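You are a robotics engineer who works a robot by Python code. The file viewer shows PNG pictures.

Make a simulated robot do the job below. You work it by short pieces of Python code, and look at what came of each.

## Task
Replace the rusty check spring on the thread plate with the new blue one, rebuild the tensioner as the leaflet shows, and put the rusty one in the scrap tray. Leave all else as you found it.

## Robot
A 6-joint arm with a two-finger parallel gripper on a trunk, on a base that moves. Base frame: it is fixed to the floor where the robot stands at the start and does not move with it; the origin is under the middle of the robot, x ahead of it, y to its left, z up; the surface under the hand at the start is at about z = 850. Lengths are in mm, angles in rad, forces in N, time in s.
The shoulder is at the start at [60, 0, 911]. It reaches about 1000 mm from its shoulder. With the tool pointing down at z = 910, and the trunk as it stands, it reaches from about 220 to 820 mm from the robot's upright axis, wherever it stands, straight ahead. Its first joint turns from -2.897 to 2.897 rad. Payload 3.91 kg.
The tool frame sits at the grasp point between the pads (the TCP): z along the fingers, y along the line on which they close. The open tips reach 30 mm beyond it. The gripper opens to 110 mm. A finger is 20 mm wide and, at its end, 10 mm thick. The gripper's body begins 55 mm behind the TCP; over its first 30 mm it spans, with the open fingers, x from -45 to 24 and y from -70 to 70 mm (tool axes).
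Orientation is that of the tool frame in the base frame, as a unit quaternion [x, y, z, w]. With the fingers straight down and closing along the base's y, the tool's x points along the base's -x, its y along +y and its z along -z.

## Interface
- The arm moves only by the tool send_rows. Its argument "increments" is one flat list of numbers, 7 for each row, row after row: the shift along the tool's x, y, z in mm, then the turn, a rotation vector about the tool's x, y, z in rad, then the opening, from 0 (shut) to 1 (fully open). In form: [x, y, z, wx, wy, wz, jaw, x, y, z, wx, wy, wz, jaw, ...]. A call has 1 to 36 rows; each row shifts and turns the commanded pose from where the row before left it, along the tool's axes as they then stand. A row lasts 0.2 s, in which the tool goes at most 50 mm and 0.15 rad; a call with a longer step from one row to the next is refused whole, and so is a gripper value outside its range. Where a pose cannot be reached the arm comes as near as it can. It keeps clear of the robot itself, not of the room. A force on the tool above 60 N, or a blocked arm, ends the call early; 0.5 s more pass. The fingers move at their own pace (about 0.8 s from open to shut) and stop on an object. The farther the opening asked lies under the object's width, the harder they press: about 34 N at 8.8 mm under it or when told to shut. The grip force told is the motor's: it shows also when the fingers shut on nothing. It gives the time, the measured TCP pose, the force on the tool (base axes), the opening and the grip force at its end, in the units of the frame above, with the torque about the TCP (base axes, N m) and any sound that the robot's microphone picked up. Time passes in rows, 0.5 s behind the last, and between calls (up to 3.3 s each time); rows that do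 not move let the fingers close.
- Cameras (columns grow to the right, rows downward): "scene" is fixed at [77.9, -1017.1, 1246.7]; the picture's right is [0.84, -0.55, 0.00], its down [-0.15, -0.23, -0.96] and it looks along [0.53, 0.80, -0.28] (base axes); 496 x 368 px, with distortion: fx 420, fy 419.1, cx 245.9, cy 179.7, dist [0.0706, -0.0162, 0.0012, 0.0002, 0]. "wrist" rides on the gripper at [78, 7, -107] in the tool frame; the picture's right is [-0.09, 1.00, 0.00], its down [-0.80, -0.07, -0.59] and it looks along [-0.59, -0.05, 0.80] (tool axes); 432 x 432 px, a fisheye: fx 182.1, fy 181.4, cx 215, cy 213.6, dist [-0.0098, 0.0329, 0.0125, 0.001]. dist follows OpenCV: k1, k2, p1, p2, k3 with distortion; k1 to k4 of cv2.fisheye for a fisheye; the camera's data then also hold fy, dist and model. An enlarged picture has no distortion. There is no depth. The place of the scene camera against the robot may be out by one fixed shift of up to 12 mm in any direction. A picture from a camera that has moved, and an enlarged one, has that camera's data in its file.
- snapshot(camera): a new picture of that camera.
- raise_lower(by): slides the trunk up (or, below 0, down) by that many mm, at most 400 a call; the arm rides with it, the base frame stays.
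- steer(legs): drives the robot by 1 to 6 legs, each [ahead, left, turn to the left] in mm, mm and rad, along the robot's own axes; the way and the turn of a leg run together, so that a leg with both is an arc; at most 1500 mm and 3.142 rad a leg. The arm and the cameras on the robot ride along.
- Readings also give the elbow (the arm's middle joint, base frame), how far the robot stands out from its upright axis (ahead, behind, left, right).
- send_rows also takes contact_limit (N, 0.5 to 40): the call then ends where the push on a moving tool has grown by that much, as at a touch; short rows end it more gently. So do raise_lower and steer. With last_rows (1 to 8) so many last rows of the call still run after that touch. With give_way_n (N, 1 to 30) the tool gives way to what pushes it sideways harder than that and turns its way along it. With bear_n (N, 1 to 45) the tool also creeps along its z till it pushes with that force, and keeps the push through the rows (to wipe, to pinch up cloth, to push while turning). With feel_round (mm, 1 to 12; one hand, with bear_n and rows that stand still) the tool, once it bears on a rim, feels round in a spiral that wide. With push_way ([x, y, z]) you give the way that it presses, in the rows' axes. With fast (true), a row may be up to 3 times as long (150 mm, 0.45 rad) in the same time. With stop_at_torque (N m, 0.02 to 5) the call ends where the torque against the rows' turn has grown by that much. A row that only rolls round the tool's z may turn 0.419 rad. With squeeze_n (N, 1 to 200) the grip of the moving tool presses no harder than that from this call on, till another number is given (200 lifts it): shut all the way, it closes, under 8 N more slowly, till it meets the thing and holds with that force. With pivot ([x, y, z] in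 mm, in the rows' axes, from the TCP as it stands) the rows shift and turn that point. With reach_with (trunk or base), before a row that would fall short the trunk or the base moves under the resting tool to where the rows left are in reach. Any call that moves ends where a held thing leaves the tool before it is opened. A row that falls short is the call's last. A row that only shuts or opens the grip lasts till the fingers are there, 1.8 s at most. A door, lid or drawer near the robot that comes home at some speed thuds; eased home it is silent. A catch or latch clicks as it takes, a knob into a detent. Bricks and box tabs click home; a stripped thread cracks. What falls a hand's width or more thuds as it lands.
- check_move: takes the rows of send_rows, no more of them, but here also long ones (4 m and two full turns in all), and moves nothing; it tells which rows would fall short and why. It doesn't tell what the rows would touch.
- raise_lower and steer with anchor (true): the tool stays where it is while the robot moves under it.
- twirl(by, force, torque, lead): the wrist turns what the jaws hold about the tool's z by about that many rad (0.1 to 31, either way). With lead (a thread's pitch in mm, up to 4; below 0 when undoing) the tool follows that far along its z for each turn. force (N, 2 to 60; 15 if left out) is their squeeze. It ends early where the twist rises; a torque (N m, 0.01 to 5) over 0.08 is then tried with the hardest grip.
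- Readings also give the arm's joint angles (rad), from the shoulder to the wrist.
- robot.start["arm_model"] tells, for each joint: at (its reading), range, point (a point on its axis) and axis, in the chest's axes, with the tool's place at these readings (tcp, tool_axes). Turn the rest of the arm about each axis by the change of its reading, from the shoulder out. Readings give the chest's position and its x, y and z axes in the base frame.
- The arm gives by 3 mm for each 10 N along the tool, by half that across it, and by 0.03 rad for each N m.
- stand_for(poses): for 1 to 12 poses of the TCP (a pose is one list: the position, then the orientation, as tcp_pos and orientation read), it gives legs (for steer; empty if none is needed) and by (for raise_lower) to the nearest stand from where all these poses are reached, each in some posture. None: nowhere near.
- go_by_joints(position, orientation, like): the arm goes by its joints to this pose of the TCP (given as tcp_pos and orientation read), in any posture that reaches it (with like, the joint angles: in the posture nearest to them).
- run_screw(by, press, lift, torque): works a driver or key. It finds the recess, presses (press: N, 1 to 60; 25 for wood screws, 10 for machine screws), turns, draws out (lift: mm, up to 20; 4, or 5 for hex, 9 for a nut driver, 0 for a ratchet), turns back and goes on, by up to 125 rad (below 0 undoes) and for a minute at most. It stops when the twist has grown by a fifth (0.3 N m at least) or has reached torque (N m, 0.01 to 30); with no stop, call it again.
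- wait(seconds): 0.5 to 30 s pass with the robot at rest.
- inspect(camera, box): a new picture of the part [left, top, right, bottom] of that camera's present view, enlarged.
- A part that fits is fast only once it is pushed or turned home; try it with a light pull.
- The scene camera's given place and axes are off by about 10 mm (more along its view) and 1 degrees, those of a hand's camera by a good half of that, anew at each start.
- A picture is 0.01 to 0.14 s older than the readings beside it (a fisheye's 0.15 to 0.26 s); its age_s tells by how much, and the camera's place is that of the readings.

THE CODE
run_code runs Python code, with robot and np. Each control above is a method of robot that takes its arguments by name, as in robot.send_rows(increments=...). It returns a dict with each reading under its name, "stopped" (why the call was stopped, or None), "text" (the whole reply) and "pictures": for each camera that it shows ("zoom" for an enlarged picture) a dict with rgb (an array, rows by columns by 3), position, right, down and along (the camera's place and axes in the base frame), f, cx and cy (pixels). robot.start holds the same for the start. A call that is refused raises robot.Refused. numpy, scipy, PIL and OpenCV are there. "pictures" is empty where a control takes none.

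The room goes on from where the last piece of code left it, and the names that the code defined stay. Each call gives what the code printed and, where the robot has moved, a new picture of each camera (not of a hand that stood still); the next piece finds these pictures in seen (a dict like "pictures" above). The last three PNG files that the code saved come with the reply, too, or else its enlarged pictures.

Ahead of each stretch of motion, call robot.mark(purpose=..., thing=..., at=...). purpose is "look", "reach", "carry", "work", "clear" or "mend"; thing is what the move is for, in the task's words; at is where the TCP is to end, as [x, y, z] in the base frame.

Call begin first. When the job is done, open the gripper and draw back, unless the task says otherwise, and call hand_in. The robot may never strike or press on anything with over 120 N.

Request:
begin()

```text
The code runs in /workdir/runs/start0.
time_s: 0.0
tcp_pos: [462.9, 78.8, 1100.3]
orientation: [-0.001, 1.0, 0.0, -0.001]
contact_force: [-0.7, 0.4, -0.1]
torque: [0.02, 0.02, 0.03]
grip_width: 109.6
grasp_force: 0.0
joint angles: [-0.349, 0.216, 0.0, 1.318, 0.0, 1.607, 0.349]
elbow: [102.0, 13.3, 1341.0]
trunk travel left (down, up): [-326.0, 214.0]
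robot x, y, heading: [1.2, 3.3, -0.001]
stands out: [510.0, 280.0, 280.0, 280.0]
chest position: [0.3, 0.3, 910.9]
chest axes: [[1.0, 0.0, -0.0005], [0.0, 1.0, -0.0003], [0.0005, 0.0003, 1.0]]
at 0 s; pictures: scene, wrist
```

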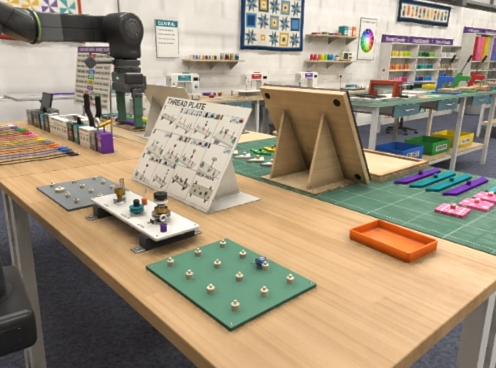

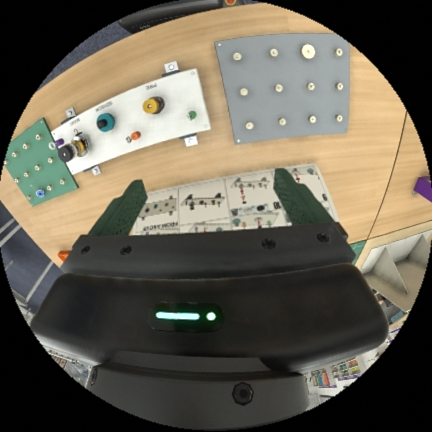

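```python
from PIL import Image
import cv2
print(robot.start.keys())
print(robot.start['arm_model'])
for k,v in robot.start['pictures'].items():
    print(k,{a:b for a,b in v.items() if a!='rgb'})
def zoom(cam,box,name=None):
    r=robot.inspect(camera=cam,box=box)
    p=r['pictures']['zoom']
    if name: Image.fromarray(p['rgb']).save(name)
    return p
z1=zoom('scene',[130,85,260,215],'a.png')
print({a:b for a,b in z1.items() if a!='rgb'}, z1['rgb'].shape)
z2=zoom('scene',[85,170,205,260],'b.png')
z3=zoom('scene',[140,230,320,335],'c.png')
```

```text
dict_keys(['stopped', 'text', 'time_s', 'tcp_pos', 'orientation', 'contact_force', 'torque', 'grip_width', 'grasp_force', 'joint angles', 'elbow', 'trunk travel left (down, up)', 'robot x, y, heading', 'stands out', 'chest position', 'chest axes', 'pictures', 'arm_model'])
{'at': [-0.34941, 0.2159, 0.0, 1.31807, 0.0, 1.60762, 0.34941], 'range': [[-2.86234, 2.86234], [-1.46608, 2.05949], [0.0, 0.0], [0.03491, 2.6529], [-2.86234, 2.86234], [-2.00713, 2.00713], [-3.00197, 3.00197]], 'point': [[59.6, -0.2, -179.9], [59.5, -0.2, 0.1], [85.4, 9.2, 126.2], [100.0, 14.5, 430.9], [209.9, 54.5, 385.2], [462.1, 77.1, 394.4], [462.1, 77.1, 324.4]], 'axis': [[0.0005, 0.0003, -1.0], [-0.3423, 0.9396, 0.0001], [0.0, 0.0, 0.0], [-0.3423, 0.9396, 0.0001], [0.9389, 0.3421, 0.0374], [-0.3423, 0.9396, 0.0], [0.0005, 0.0002, -1.0]], 'slides': [False, False, False, False, False, False, False], 'tcp': [462.2, 77.1, 189.4], 'tool_axes': [[-1.0, 0.0, -0.0005], [0.0, 1.0, 0.0002], [0.0005, 0.0002, -1.0]]}
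scene {'position': array([   77.9, -1017.1,  1246.7]), 'right': array([ 0.8361, -0.5487,  0.    ]), 'down': array([-0.1519, -0.2314, -0.9609]), 'along': array([ 0.5272,  0.8034, -0.2768]), 'f': 420.0, 'cx': 245.9, 'cy': 179.7, 'fy': 419.1, 'dist': array([ 0.0706, -0.0162,  0.0012,  0.0002,  0.    ]), 'model': 'radial', 'age_s': 0.03}
wrist {'position': array([ 386.2,   84.9, 1207.1]), 'right': array([8.790e-02, 9.961e-01, 7.000e-04]), 'down': array([ 0.8015, -0.0712,  0.5937]), 'along': array([ 0.5915, -0.0517, -0.8047]), 'f': 182.1, 'cx': 215.0, 'cy': 213.6, 'fy': 181.4, 'dist': array([-0.0098,  0.0329,  0.0125,  0.001 ]), 'model': 'fisheye', 'age_s': 0.219}
{'position': array([   77.9, -1017.1,  1246.7]), 'right': array([ 0.8361, -0.5487,  0.    ]), 'down': array([-0.1519, -0.2314, -0.9609]), 'along': array([ 0.5272,  0.8034, -0.2768]), 'f': 1191.6, 'cx': 391.5, 'cy': 268.3, 'age_s': 0.03} (369, 496, 3)
at 0 s; pictures: a.png, b.png, c.png
```

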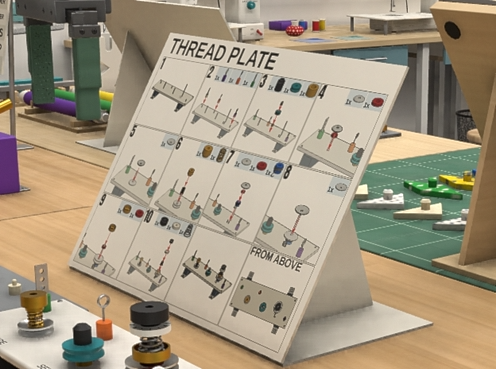

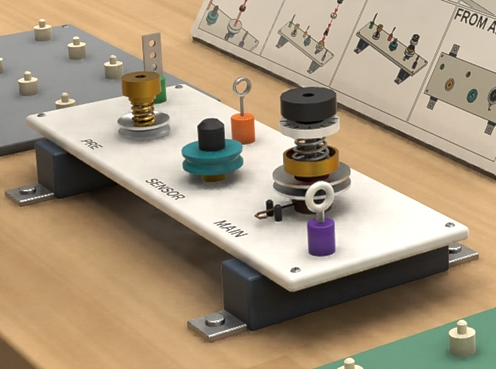

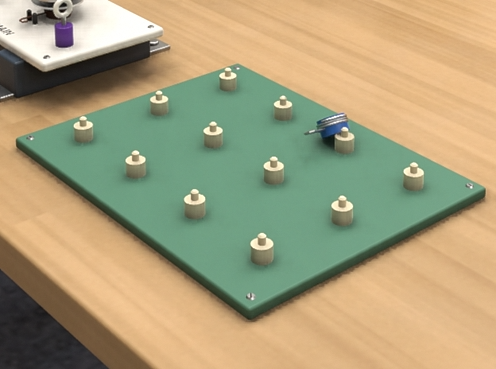

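```python
def zs(cam,box,name,s=2):
    p=zoom(cam,box)
    im=Image.fromarray(p['rgb']); im=im.resize((int(im.width*s),int(im.height*s)),Image.LANCZOS); im.save(name); return p
za=zs('scene',[160,100,250,160],'a.png')
zb=zs('scene',[145,125,235,185],'b.png')
zc=zs('scene',[130,150,220,215],'c.png')
```

```text
at 0 s; pictures: a.png, b.png, c.png
```

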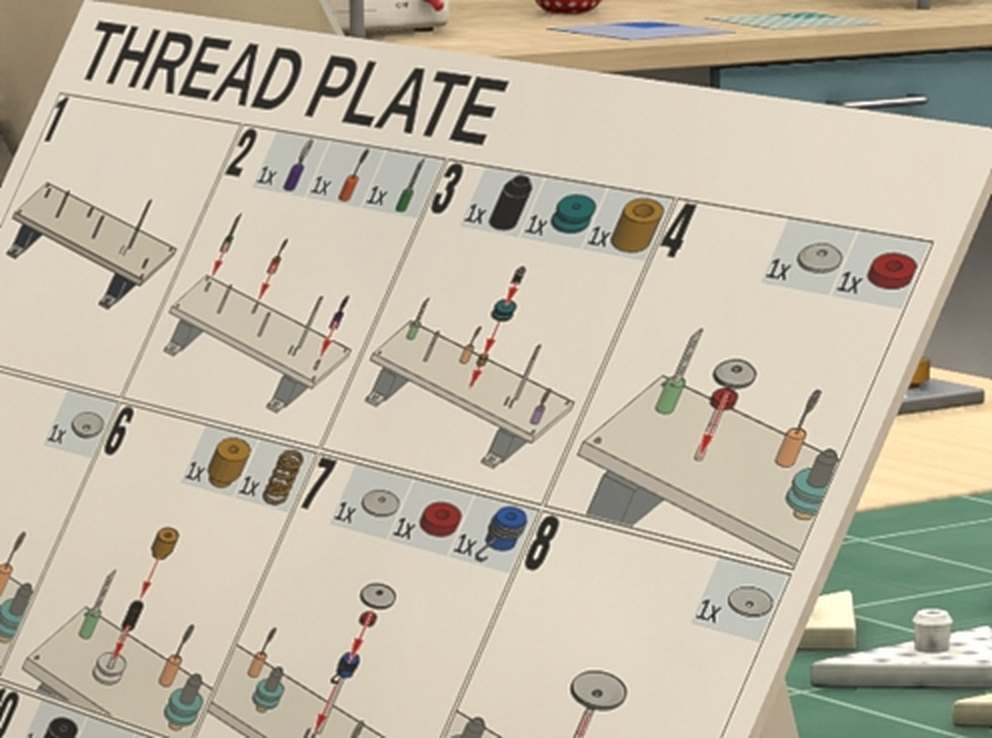

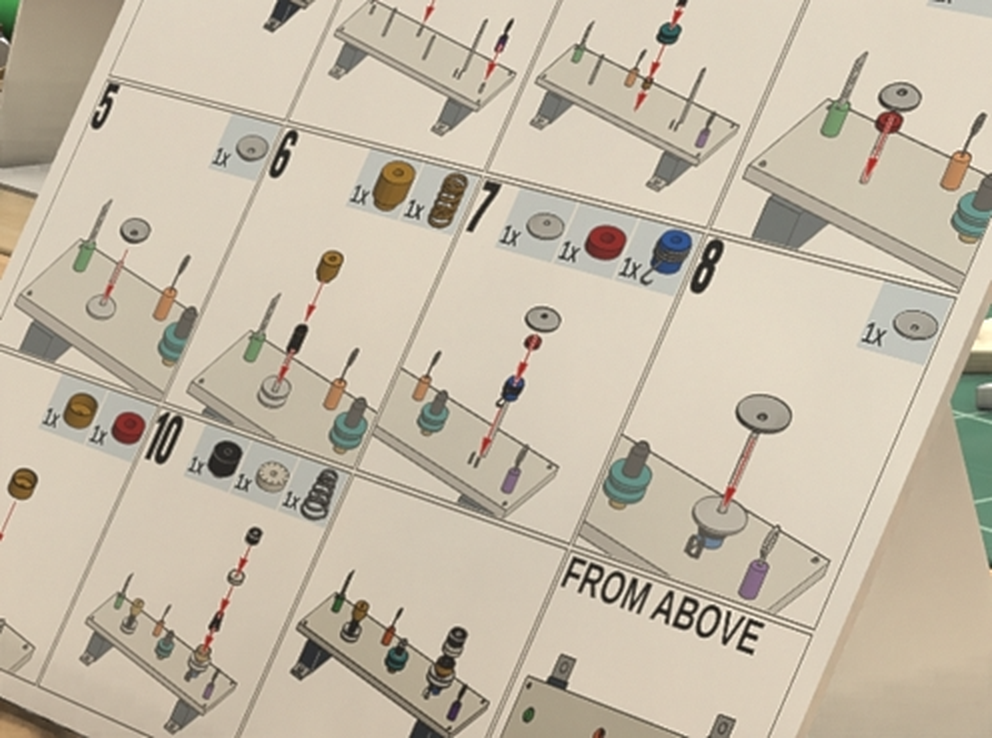

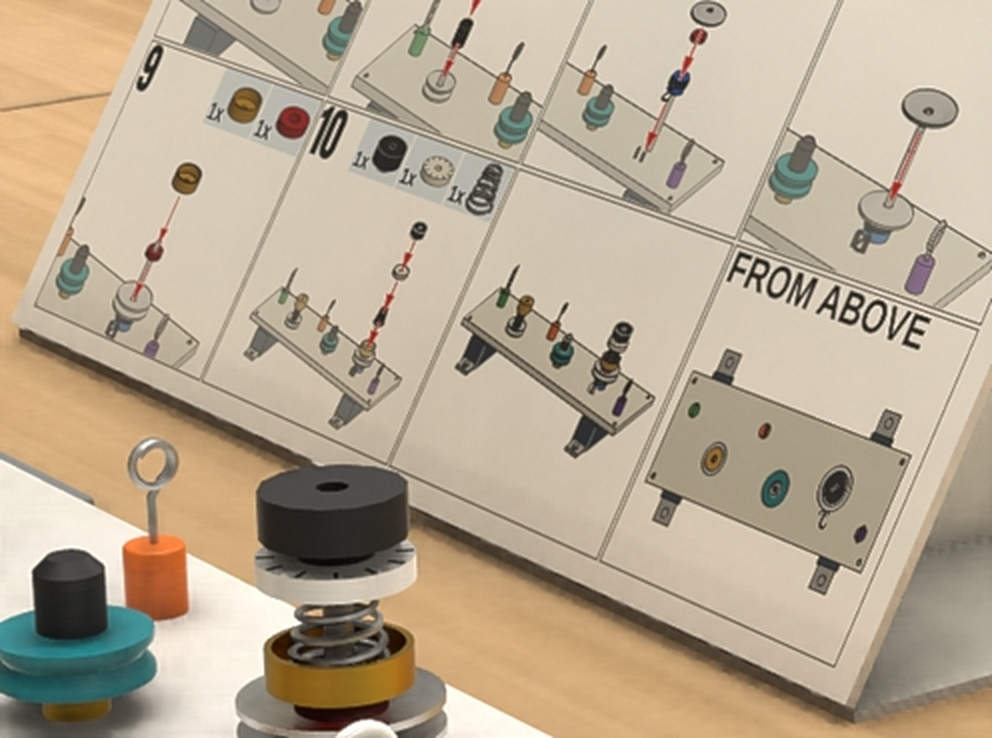

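```python
zd=zs('scene',[135,185,190,235],'a.png')
ze=zs('scene',[240,248,285,278],'b.png')
zf=zs('wrist',[20,100,130,210],'c.png')
```

```text
at 0 s; pictures: a.png, b.png, c.png
```

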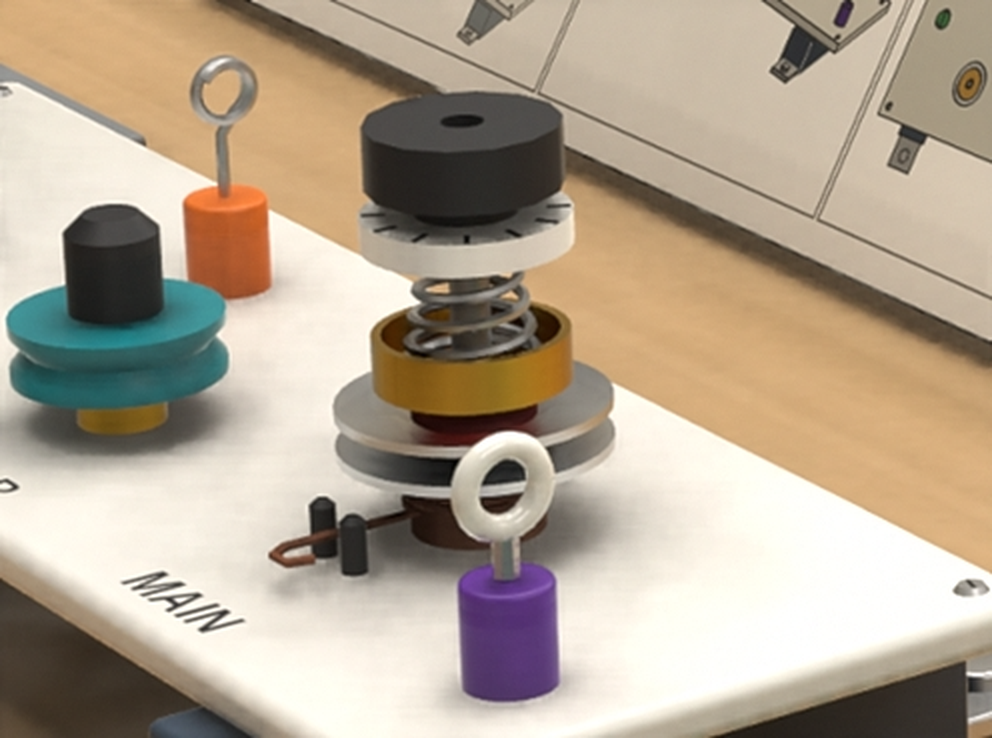

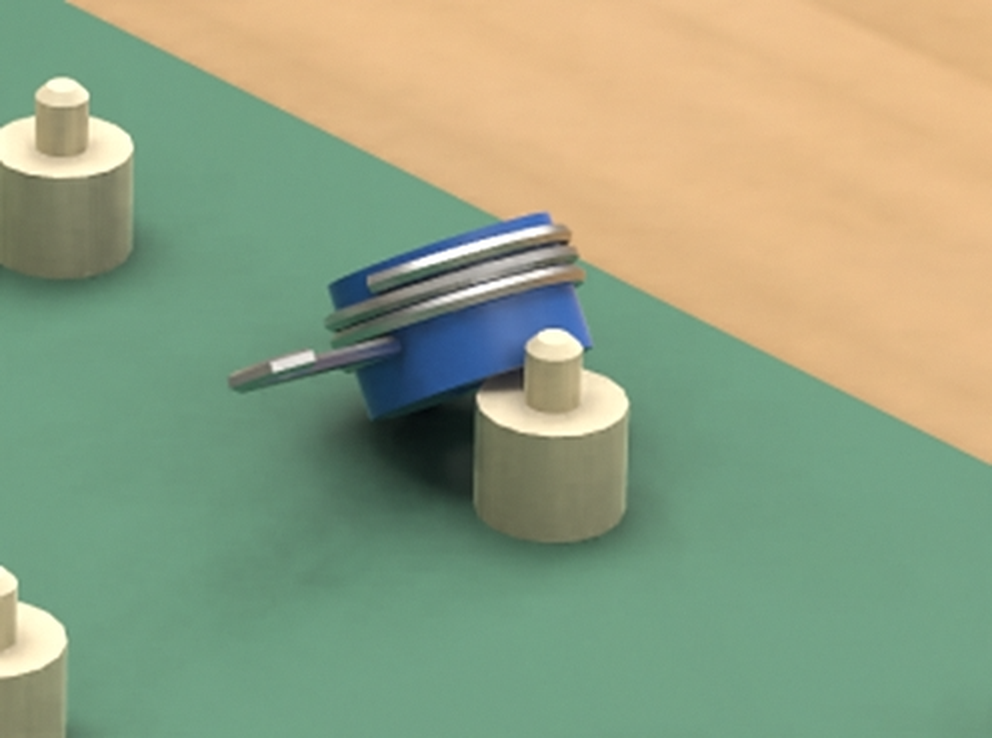

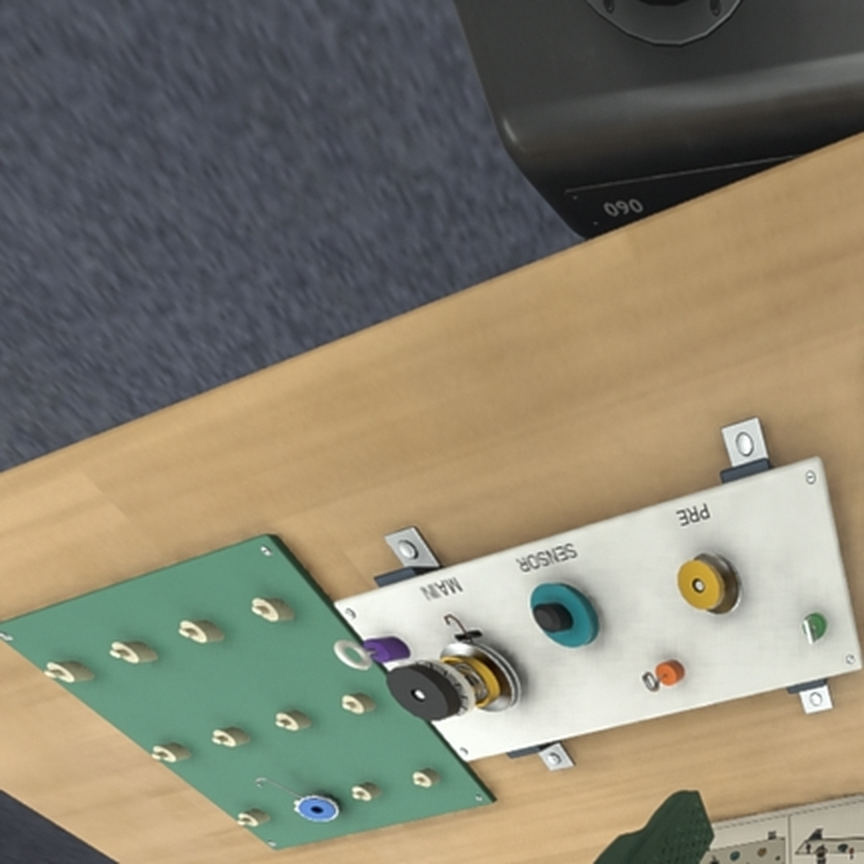

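```python
from scipy.spatial.transform import Rotation as Rot
def ray(p,u,v):
    if p.get('model')=='fisheye':
        K=np.array([[p['f'],0,p['cx']],[0,p['fy'],p['cy']],[0,0,1]])
        x=(u-p['cx'])/p['f']; y=(v-p['cy'])/p['fy']; td=np.hypot(x,y); k=p['dist']; t=td
        for i in range(50):
            f=t*(1+k[0]*t**2+k[1]*t**4+k[2]*t**6+k[3]*t**8)-td
            t-=f/(1+3*k[0]*t**2+5*k[1]*t**4+7*k[2]*t**6+9*k[3]*t**8)
        c=np.array([x/td*np.sin(t),y/td*np.sin(t),np.cos(t)])
    elif p.get('model')=='radial':
        K=np.array([[p['f'],0,p['cx']],[0,p['fy'],p['cy']],[0,0,1]])
        q=cv2.undistortPoints(np.array([[[u,v]]],float),K,np.array(p['dist']))[0,0]; c=np.array([q[0],q[1],1])
    else:
        c=np.array([(u-p['cx'])/p['f'],(v-p['cy'])/p['f'],1])
    d=c[0]*p['right']+c[1]*p['down']+c[2]*p['along']
    return np.array(p['position'],float),d/np.linalg.norm(d)
def onz(p,u,v,z):
    o,d=ray(p,u,v); return o+d*(z-o[2])/d[2]
def tri(rays):
    A=np.zeros((3,3));b=np.zeros(3)
    for o,d in rays:
        M=np.eye(3)-np.outer(d,d);A+=M;b+=M@o
    x=np.linalg.solve(A,b)
    return x,[float(np.linalg.norm(np.cross(x-o,d))) for o,d in rays]
def h(u): return (u+0.5)/2-0.5
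np.set_printoptions(precision=2,suppress=True)
print({a:b for a,b in zf.items() if a!='rgb'})
print('knob',tri([ray(zd,h(462),h(121)),ray(zf,h(417),h(694))]))
print('eye',tri([ray(zd,h(502),h(487)),ray(zf,h(352),h(655))]))
print('screw',tri([ray(zd,h(970),h(586)),ray(zf,h(464),h(751))]))
print('orange eye',tri([ray(zd,h(224),h(90)),ray(zf,h(651),h(681))]))
print('blue',tri([ray(ze,h(440),h(250)),ray(zf,h(317),h(809))]))
zg=zs('wrist',[200,20,370,160],'a.png')
zh=zs('wrist',[40,120,100,180],'b.png')
zi=zs('wrist',[20,170,65,215],'c.png')
```

```text
{'position': array([ 386.2,   84.9, 1207.1]), 'right': array([0.09, 1.  , 0.  ]), 'down': array([ 0.8 , -0.07,  0.59]), 'along': array([ 0.59, -0.05, -0.8 ]), 'f': 203.5, 'cx': 436.2, 'cy': 436.2, 'age_s': 0.219}
knob (array([ 412.41, -172.06,  962.21]), [6.419947797802674, 6.4199477978027835])
eye (array([ 392.28, -232.27,  927.05]), [6.794223672094551, 6.794223672094577])
screw (array([ 462.84, -235.2 ,  897.75]), [6.240936593580803, 6.24093659358079])
orange eye (array([419.5 , -52.95, 934.43]), [8.54315123744217, 8.543151237442084])
blue (array([ 507.16, -417.86,  881.55]), [4.170967285988541, 4.170967285988731])
at 0 s; pictures: a.png, b.png, c.png
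```

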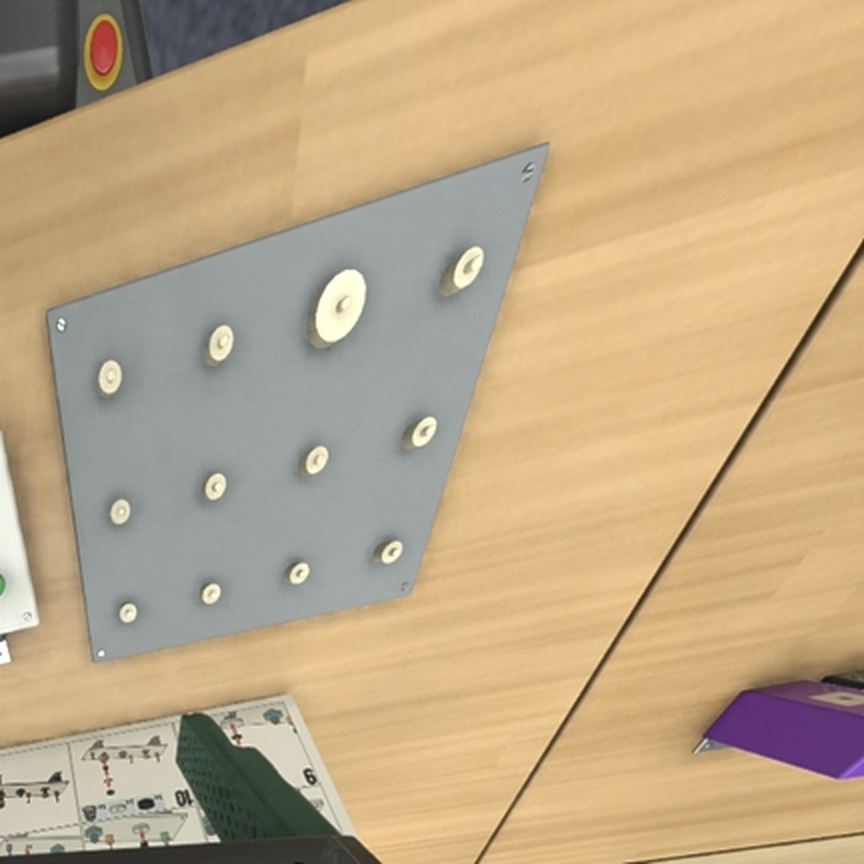

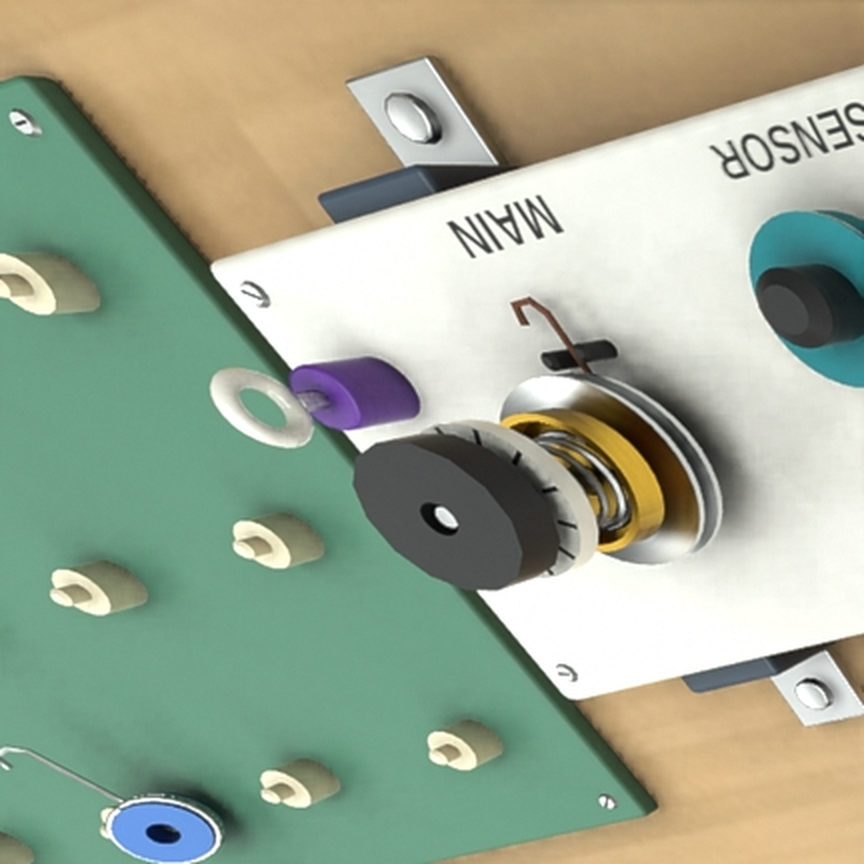

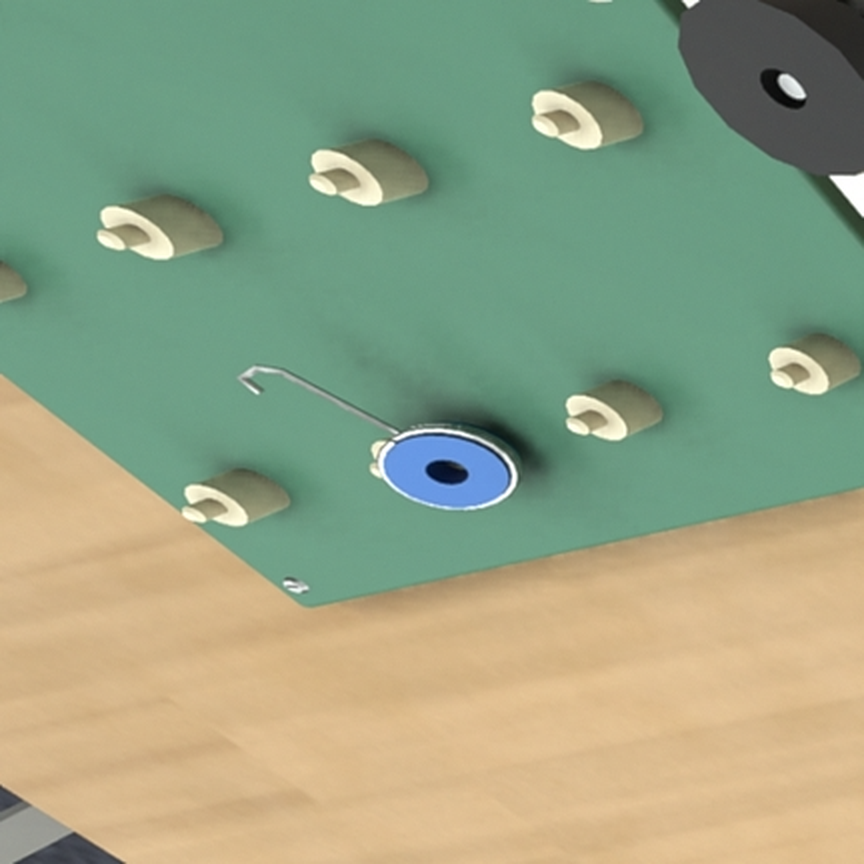

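```python
fl=zs('wrist',[100,165,170,235],'a.png')
fr=zs('wrist',[255,155,325,225],'b.png')
fs=zs('scene',[90,70,173,132],'c.png')
for p in (fl,fr,fs): print({a:b for a,b in p.items() if a!='rgb'})
print(repr(robot.start['orientation']),repr(robot.start['tcp_pos']), [repr(float(x)) for x in fl['right']])
print([m for m in dir(robot) if not m.startswith('_')])
```

```text
{'position': array([ 386.2,   84.9, 1207.1]), 'right': array([0.09, 1.  , 0.  ]), 'down': array([ 0.8 , -0.07,  0.59]), 'along': array([ 0.59, -0.05, -0.8 ]), 'f': 869.9, 'cx': 651.6, 'cy': 294.5, 'age_s': 0.219}
{'position': array([ 386.2,   84.9, 1207.1]), 'right': array([0.09, 1.  , 0.  ]), 'down': array([ 0.8 , -0.07,  0.59]), 'along': array([ 0.59, -0.05, -0.8 ]), 'f': 877.0, 'cx': -196.5, 'cy': 352.5, 'age_s': 0.219}
{'position': array([   77.9, -1017.1,  1246.7]), 'right': array([ 0.84, -0.55,  0.  ]), 'down': array([-0.15, -0.23, -0.96]), 'along': array([ 0.53,  0.8 , -0.28]), 'f': 2502.3, 'cx': 923.8, 'cy': 651.3, 'age_s': 0.03}
[-0.001, 1.0, 0.0, -0.001] [462.9, 78.8, 1100.3] ['0.0879', '0.9961', '0.0007']
['Refused', 'start']
at 0 s; pictures: a.png, b.png, c.png
```

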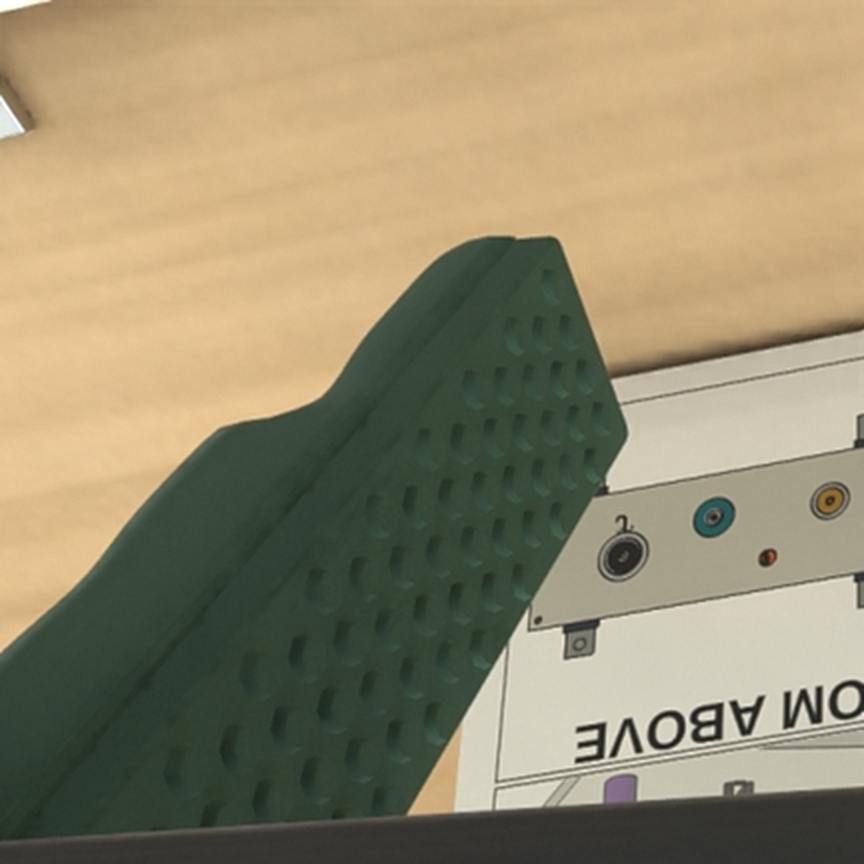

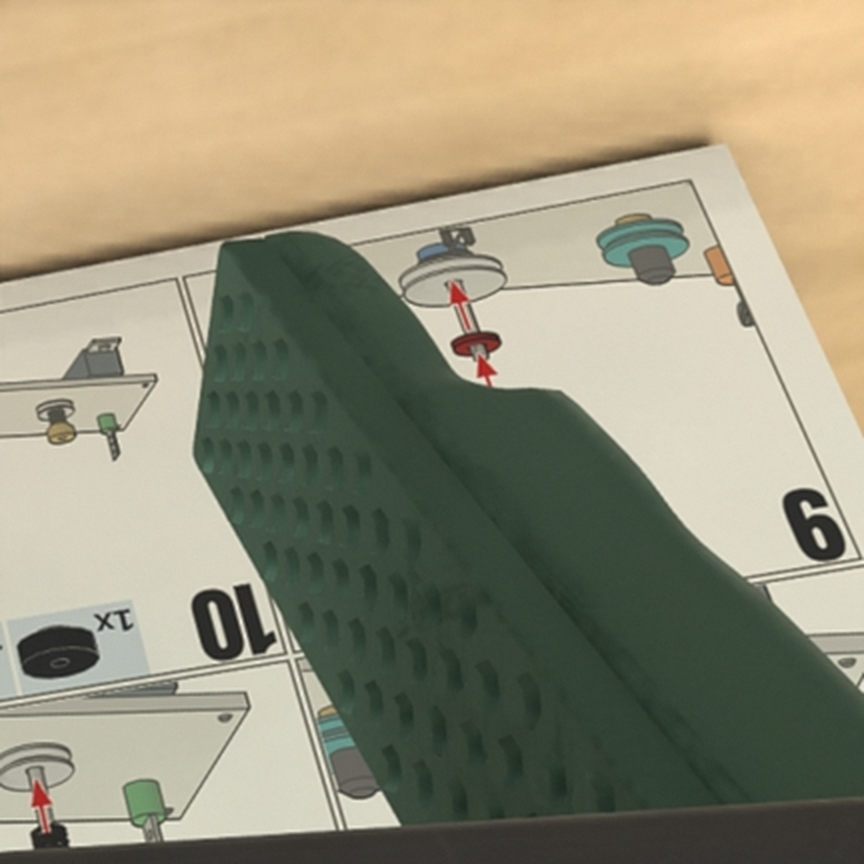

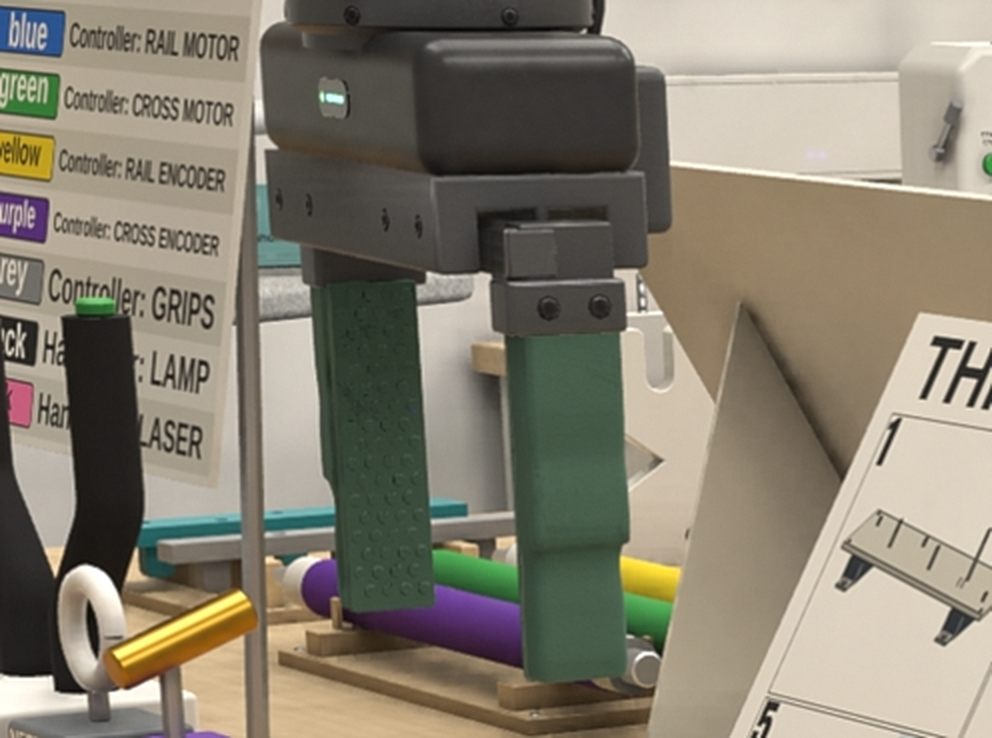

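```python
np.set_printoptions(precision=2,suppress=True,linewidth=150)
S=robot.start
def pose(r): return np.array(r['tcp_pos'],float),Rot.from_quat(r['orientation']).as_matrix()
P0,R0=pose(S)
w=S['pictures']['wrist']
Rc=np.array([w['right'],w['down'],w['along']]).T
print('cam in tool',R0.T@(w['position']-P0)); print(np.round(R0.T@Rc,4).tolist())
for p,u,v,y in [(fl,557,237,-54.8),(fl,628,434,-54.8),(fr,221,242,54.8),(fr,193,453,54.8)]:
    o,d=ray(p,h(u),h(v)); o=R0.T@(o-P0); d=R0.T@d
    print(o+d*(30-o[2])/d[2], o+d*(y-o[1])/d[1])
print('gray pegs')
gp=[(110,377),(221,343),(345,303),(475,265),(120,511),(216,486),(318,459),(427,431),(128,613),(211,594),(300,573),(395,552)]
for u,v in gp: print(onz(zg,h(u),h(v),878))
print('gray corners'); 
for u,v in [(47,311),(549,143),(411,595),(93,662)]: print(onz(zg,h(u),h(v),856))
print('leaflet bottom',onz(zg,h(290),h(695),852),onz(zg,h(0),h(748),852),onz(fl,h(611),h(378),852))
print('green pegs')
for u,v in [(83,119),(159,93),(228,70),(135,153),(213,124),(283,98),(194,191),(274,159),(344,130),(262,235),(342,198),(414,166)]: print(onz(z3,u,v,878))
sc=S['pictures']['scene']
print('tray',[onz(sc,u,v,875) for u,v in [(350,229),(379,220),(437,240),(410,253)]])
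print('leaflet',onz(z1,283,365,850),onz(z1,70,268,850),onz(z1,433,323,850))
```

```text
cam in tool [  76.9     6.25 -106.65]
[[-0.0899, -0.8002, -0.593], [0.9959, -0.0728, -0.0529], [-0.0009, -0.5953, 0.8035]]
[ 18.92 -62.56  30.  ] [ 25.46 -54.8   14.59]
[ -0.68 -62.81  30.  ] [  8.32 -54.8   14.15]
[18.15 51.02 30.  ] [13.19 54.8  41.53]
[-1.16 50.84 30.  ] [-8.1  54.8  42.14]
gray pegs
[315.69 127.11 878.  ]
[308.29 189.07 878.  ]
[299.9  253.19 878.  ]
[293.06 315.98 878.  ]
[377.37 134.29 878.  ]
[370.02 196.75 878.  ]
[362.46 259.13 878.  ]
[355.27 321.87 878.  ]
[439.78 141.86 878.  ]
[432.44 203.61 878.  ]
[424.57 266.29 878.  ]
[417.51 329.85 878.  ]
gray corners
[281.97  93.36 856.  ]
[251.58 347.16 856.  ]
[450.39 371.86 856.  ]
[479.54 116.21 856.  ]
leaflet bottom [526.72 300.63 852.  ] [556.83  19.92 852.  ] [572.05 -93.08 852.  ]
green pegs
[ 359.9  -323.28  878.  ]
[ 423.04 -315.02  878.  ]
[ 485.47 -307.75  878.  ]
[ 368.62 -387.35  878.  ]
[ 431.69 -379.42  878.  ]
[ 494.13 -371.61  878.  ]
[ 377.7  -450.99  878.  ]
[ 440.38 -444.04  878.  ]
[ 501.91 -436.13  878.  ]
[ 386.76 -515.53  878.  ]
[ 448.94 -507.61  878.  ]
[ 510.41 -500.96  878.  ]
tray [array([ 761.38, -404.7 ,  875.  ]), array([ 860.56, -402.76,  875.  ]), array([ 870.77, -544.46,  875.  ]), array([ 769.6 , -553.65,  875.  ])]
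leaflet [568.49 -83.9  850.  ] [510.6  347.75 850.  ] [756.99 -60.71 850.  ]
at 0 s; pictures: none, as the robot has not moved
```

```python
p=zs('wrist',[222,170,292,240],'a.png'); Image.open('a.png').rotate(180).save('a.png')
p=zs('scene',[180,138,232,177],'b.png')
p=zs('scene',[132,152,180,192],'c.png')
```

```text
at 0 s; pictures: a.png, b.png, c.png
```

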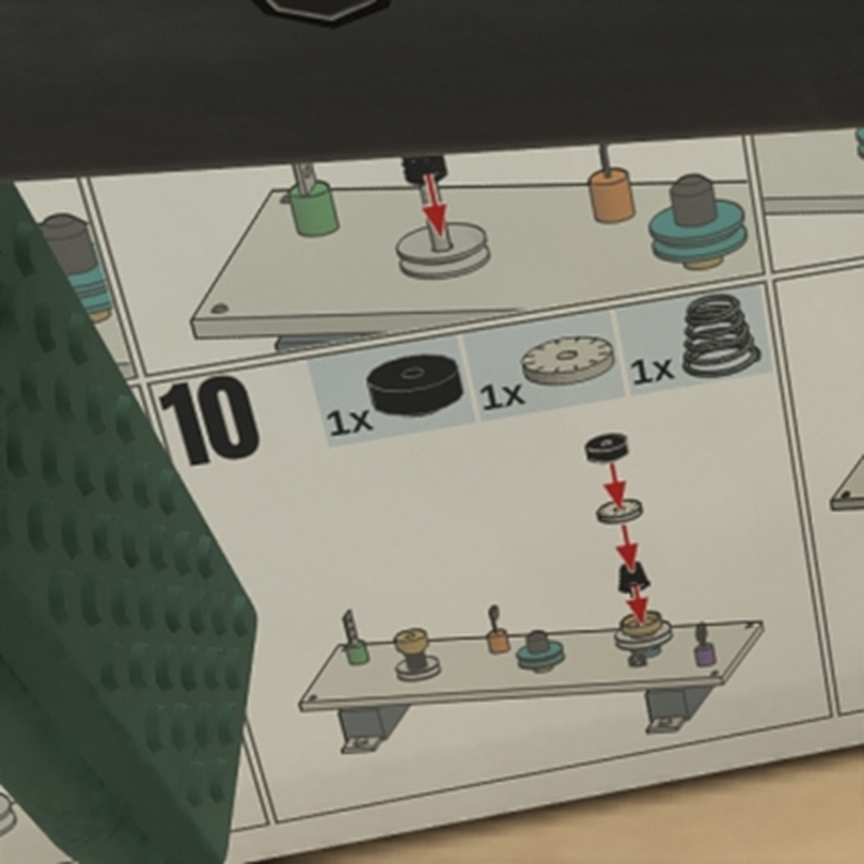

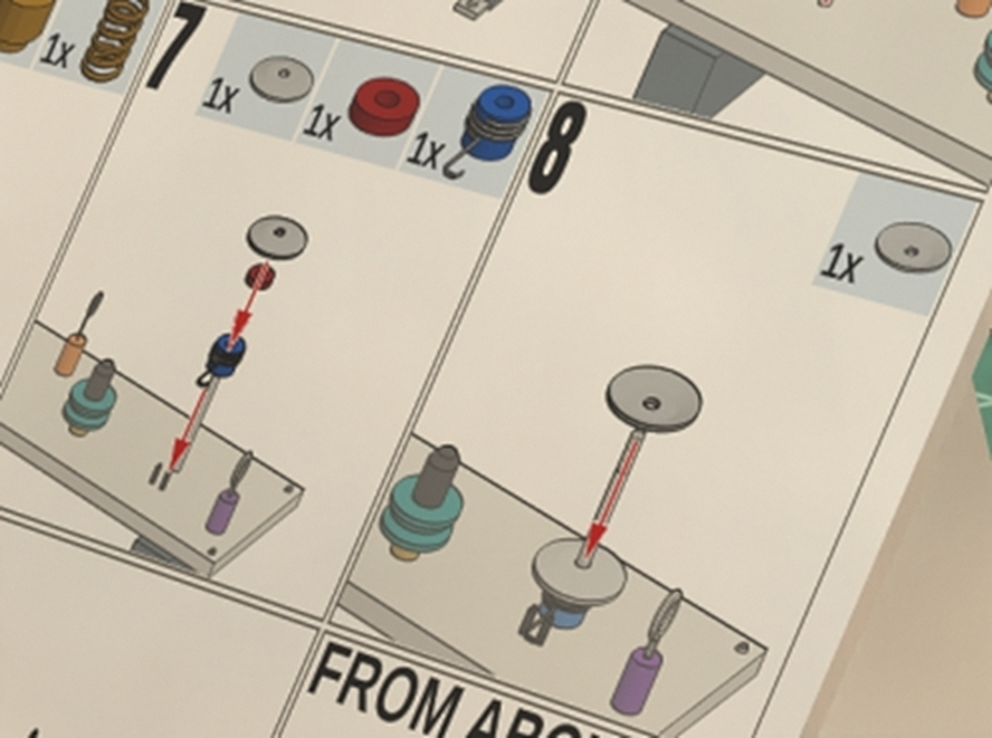

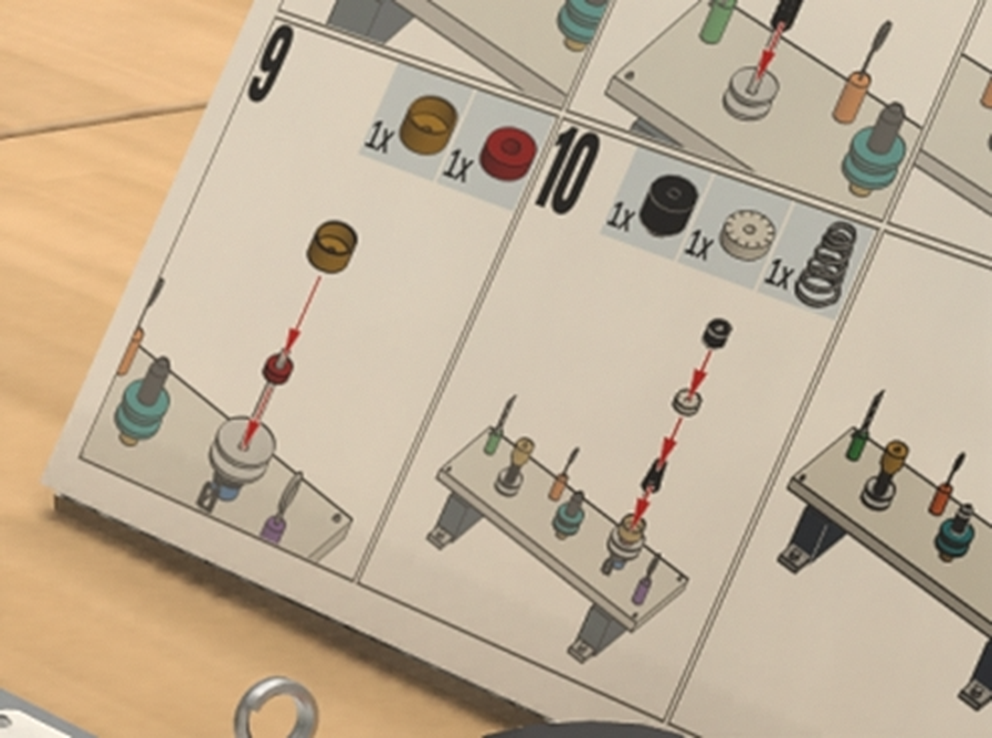

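```python
import time
from scipy import ndimage as ndi
from scipy.optimize import least_squares
def proj(p,X):
    X=np.atleast_2d(X)-p['position']
    x=X@p['right'];y=X@p['down'];z=X@p['along']
    if p.get('model')=='fisheye':
        r=np.hypot(x,y);t=np.arctan2(r,z);k=p['dist'];td=t*(1+k[0]*t**2+k[1]*t**4+k[2]*t**6+k[3]*t**8)
        return np.stack([p['cx']+p['f']*td*x/r,p['cy']+p['fy']*td*y/r],-1)
    if p.get('model')=='radial':
        a=x/z;b=y/z;r2=a*a+b*b;k=p['dist'];s=1+k[0]*r2+k[1]*r2*r2
        return np.stack([p['cx']+p['f']*(a*s+2*k[2]*a*b+k[3]*(r2+2*a*a)),p['cy']+p['fy']*(b*s+k[2]*(r2+2*b*b)+2*k[3]*a*b)],-1)
    return np.stack([p['cx']+p['f']*x/z,p['cy']+p['f']*y/z],-1)
Rtc=R0.T@Rc; ttc=R0.T@(w['position']-P0)
# corrections in camera axes: rotvec(3), shift(3)
CAL={'wrist':np.r_[0,0,0,Rtc.T@np.array([-11.2,5.4,4.8])],'scene':np.zeros(6)}
def fix(p,cam=None,c=None):
    cam=cam or p['cam']
    if c is None: c=CAL[cam]
    R=np.array([p['right'],p['down'],p['along']]).T
    R2=R@Rot.from_rotvec(c[:3]).as_matrix()
    q=dict(p); q['position']=np.array(p['position'])+R@c[3:]; q['right'],q['down'],q['along']=R2.T
    return q
def full(cam):
    p=robot.snapshot(camera=cam)['pictures'][cam]; p['cam']=cam; return p
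def look(F,X,size=60,name=None,s=2):
    cam=F['cam']; u,v=proj(fix(F),np.array(X,float))[0]
    W,H=(432,432) if cam=='wrist' else (496,368)
    a=size/2;b=a*H/W
    u=np.clip(u,a,W-a);v=np.clip(v,b,H-b)
    p=zoom(cam,[int(round(u-a)),int(round(v-b)),int(round(u+a)),int(round(v+b))]); p['cam']=cam
    if name:
        im=Image.fromarray(p['rgb']); im.resize((int(im.width*s),int(im.height*s)),Image.LANCZOS).save(name)
    return p
def ortho(p,C,half=25,res=0.125):
    n=int(2*half/res); g=(np.arange(n)-(n-1)/2)*res
    # picture: up = +x, left = +y
    X=np.stack(np.broadcast_arrays(C[0]-g[:,None],C[1]-g[None,:],np.full((1,1),float(C[2]))),-1).reshape(-1,3)
    uv=proj(fix(p),X).reshape(n,n,2).astype(np.float32)
    return cv2.remap(p['rgb'],uv[...,0],uv[...,1],cv2.INTER_CUBIC),g
t=time.time()
Fw=full('wrist');Fs=full('scene')
print(time.time()-t)
gpos=[onz(fix(zg,'wrist'),h(u),h(v),872) for u,v in gp]
print(np.array(gpos))
t=time.time()
tiles0={}
for i,X in enumerate(gpos): tiles0['g%d'%i]=look(Fw,X,40)
print(time.time()-t)
ims=[ortho(tiles0['g%d'%i],gpos[i],20,0.2)[0] for i in range(12)]
def sheet(ims,cols,name):
    ims=list(ims)
    while len(ims)%cols: ims.append(np.zeros_like(ims[0]))
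    Image.fromarray(np.vstack([np.hstack(ims[i:i+cols]) for i in range(0,len(ims),cols)])).save(name)
sheet(ims,4,'a.png')
print(tiles0['g0']['f'])
p=zs('scene',[35,165,118,215],'b.png'); sg=p; sg['cam']='scene'
```

```text
2.5596864223480225
[[326.62 132.68 872.  ]
 [319.19 194.86 872.  ]
 [310.77 259.21 872.  ]
 [303.91 322.23 872.  ]
 [388.52 139.89 872.  ]
 [381.14 202.57 872.  ]
 [373.55 265.18 872.  ]
 [366.34 328.13 872.  ]
 [451.15 147.48 872.  ]
 [443.78 209.46 872.  ]
 [435.89 272.35 872.  ]
 [428.8  336.15 872.  ]]
9.487999439239502
867.6
at 0 s; pictures: a.png, b.png
```

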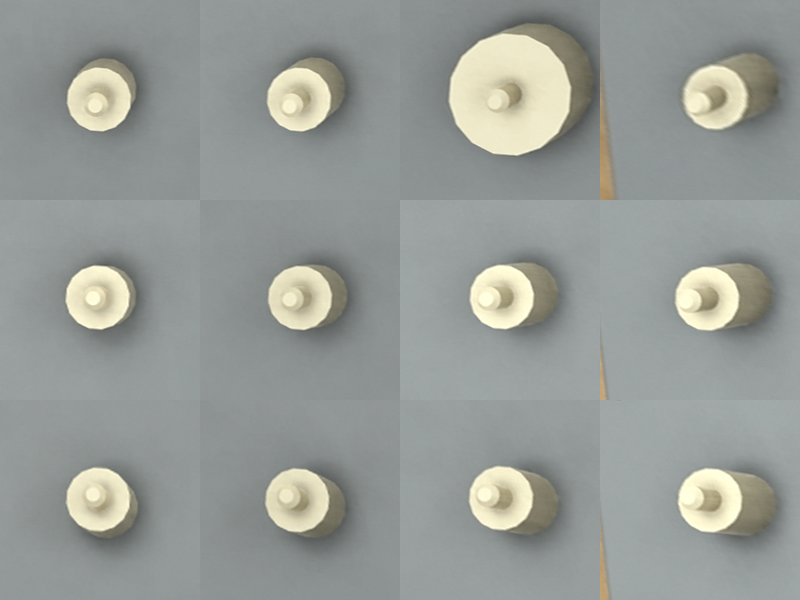

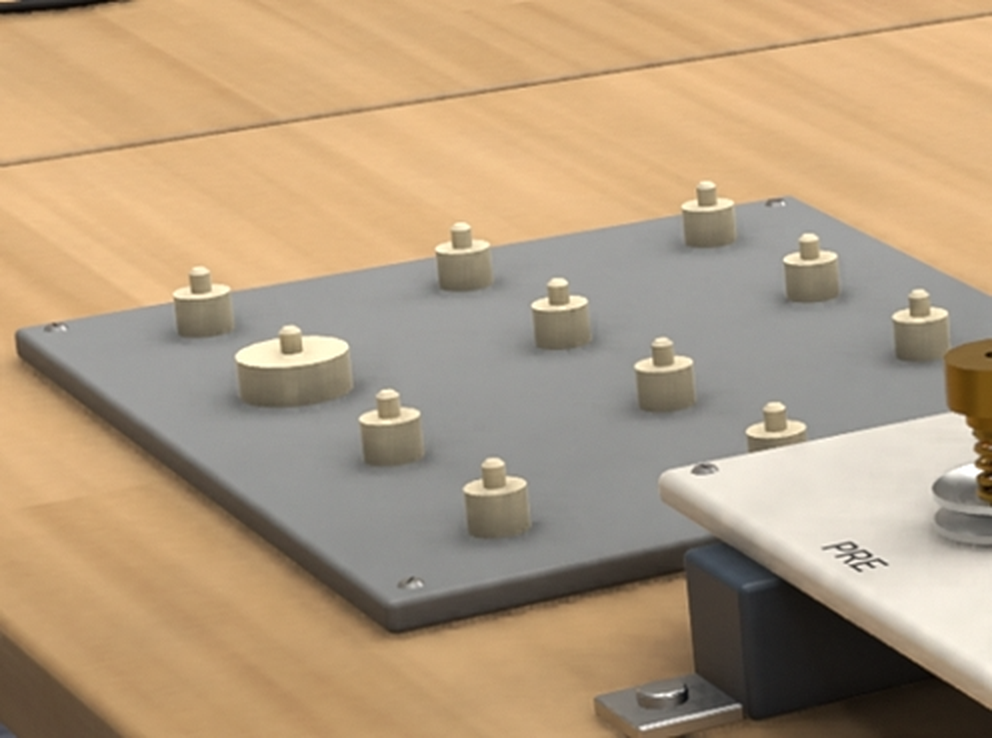

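```python
def circfit(p,C,r,search=4,res=0.1,chan=None,sign=-1,fixr=False,arc=None,dr=0.6,half=None):
    half=half or r+search+2
    im,g=ortho(p,C,half,res); n=len(g); c0=(n-1)/2
    f=im.astype(float)
    if sign==0:
        gx=np.stack([ndi.gaussian_filter(f[...,k],1.5,order=(0,1)) for k in range(3)]); gy=np.stack([ndi.gaussian_filter(f[...,k],1.5,order=(1,0)) for k in range(3)])
    else:
        f=f@np.array(chan if chan is not None else [1,0,0],float)
        gx=ndi.gaussian_filter(f,1.5,order=(0,1))[None]; gy=ndi.gaussian_filter(f,1.5,order=(1,0))[None]
    th=np.radians(np.arange(0,360,3.))  # base-frame azimuth
    if arc is not None:
        m=np.zeros(len(th),bool)
        for a,b in arc: m|=((np.degrees(th)-a)%360)<=((b-a)%360)
        th=th[m]
    du=-np.sin(th); dv=-np.cos(th)
    def G(u,v,du,dv):
        s=np.stack([ndi.map_coordinates(gx[k],[v,u],order=1)*du+ndi.map_coordinates(gy[k],[v,u],order=1)*dv for k in range(len(gx))])
        return np.sqrt((s**2).sum(0)) if sign==0 else sign*s[0]
    s=np.arange(-search,search+1e-6,0.2)/res
    U,V=np.meshgrid(s,s)
    sc=np.sqrt(np.clip(G(c0+U[...,None]+du*r/res,c0+V[...,None]+dv*r/res,du,dv),0,None)).mean(-1)
    k=np.unravel_index(sc.argmax(),sc.shape); cu,cv_,rr=c0+U[k],c0+V[k],r/res
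    for it in range(2):
        o=np.arange(-dr,dr+1e-6,0.02)/res
        R_=rr+o[:,None]
        gg=G(cu+R_*du,cv_+R_*dv,du,dv); j=gg.argmax(0); wgt=gg.max(0); ok=(wgt>0.3*np.median(wgt))&(j>0)&(j<len(o)-1)
        pu=(cu+(rr+o[j])*du)[ok]; pv=(cv_+(rr+o[j])*dv)[ok]
        sol=least_squares(lambda x:np.hypot(pu-x[0],pv-x[1])-(r/res if fixr else x[2]),[cu,cv_,rr],loss='cauchy',f_scale=0.1/res)
        cu,cv_,rr=sol.x
    X=np.array([C[0]-(cv_-c0)*res,C[1]-(cu-c0)*res,C[2]])
    q=(np.abs(sol.fun)*res<0.2).sum()/len(th)
    vis=im.copy()
    for a in th[::2]: cv2.circle(vis,(int(round(cu-np.sin(a)*rr)),int(round(cv_-np.cos(a)*rr))),1,(255,0,255),-1)
    cv2.circle(vis,(int(round(cu)),int(round(cv_))),2,(255,0,0),-1)
    return dict(X=X,r=rr*res,q=q,vis=vis,uv=proj(fix(p),X)[0],p={k:v for k,v in p.items() if k!='rgb'})
OBS=[]  # (view,name,p,uv,weight)
def rs(im,n=200): return cv2.resize(im,(n,n),interpolation=cv2.INTER_AREA)
vis=[]
PT={}
for i in range(12):
    f=circfit(tiles0['g%d'%i],gpos[i],12.4 if i==2 else 6.4,3)
    print(i,f['X'],round(f['r'],2),round(f['q'],2)); vis.append(rs(f['vis'])); OBS.append(('w0','g%d'%i,f['p'],f['uv'],1)); PT['g%d'%i]=f['X']
zf['cam']='wrist'
gr=[(268,609),(355,704),(425,778),(196,632),(289,720),(363,792),(129,652),(227,737),None,(63,672),(167,752),(249,818)]
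for i,uv in enumerate(gr):
    if uv is None: continue
    X=onz(fix(zf),h(uv[0]),h(uv[1]),872)
    tiles0['n%d'%i]=look(Fw,X,30)
    f=circfit(tiles0['n%d'%i],X,6.4,4)
    print(i,f['X'],round(f['r'],2),round(f['q'],2)); vis.append(rs(f['vis'])); OBS.append(('w0','n%d'%i,f['p'],f['uv'],1)); PT['n%d'%i]=f['X']
sheet(vis,6,'a.png')
```

```text
0 [326.73 132.88 872.  ] 6.36 1.0
1 [319.29 195.05 872.  ] 6.35 1.0
2 [311.86 257.21 872.  ] 12.14 1.0
3 [304.41 319.16 872.  ] 6.36 1.0
4 [389.01 140.35 872.  ] 6.35 1.0
5 [381.54 202.55 872.  ] 6.34 1.0
6 [374.14 264.79 872.  ] 6.36 1.0
7 [366.59 326.69 872.  ] 6.34 1.0
8 [451.27 147.83 872.  ] 6.34 1.0
9 [443.73 210.   872.  ] 6.34 1.0
10 [436.26 272.13 872.  ] 6.34 1.0
11 [428.73 334.12 872.  ] 6.35 1.0
0 [ 381.37 -324.07  872.  ] 6.41 0.88
1 [ 443.82 -316.52  872.  ] 6.4 0.88
2 [ 506.32 -308.96  872.  ] 6.41 0.88
3 [ 388.52 -386.83  872.  ] 6.5 0.71
4 [ 451.31 -379.29  872.  ] 6.42 0.88
5 [ 514.01 -371.7   872.  ] 6.42 0.88
6 [ 395.98 -449.67  872.  ] 6.47 0.59
7 [ 458.81 -442.1   872.  ] 6.42 0.87
9 [ 403.57 -512.49  872.  ] 6.54 0.57
10 [ 466.09 -504.98  872.  ] 6.5 0.57
11 [ 528.95 -497.4   872.  ] 6.43 0.86
at 0 s; pictures: a.png
```

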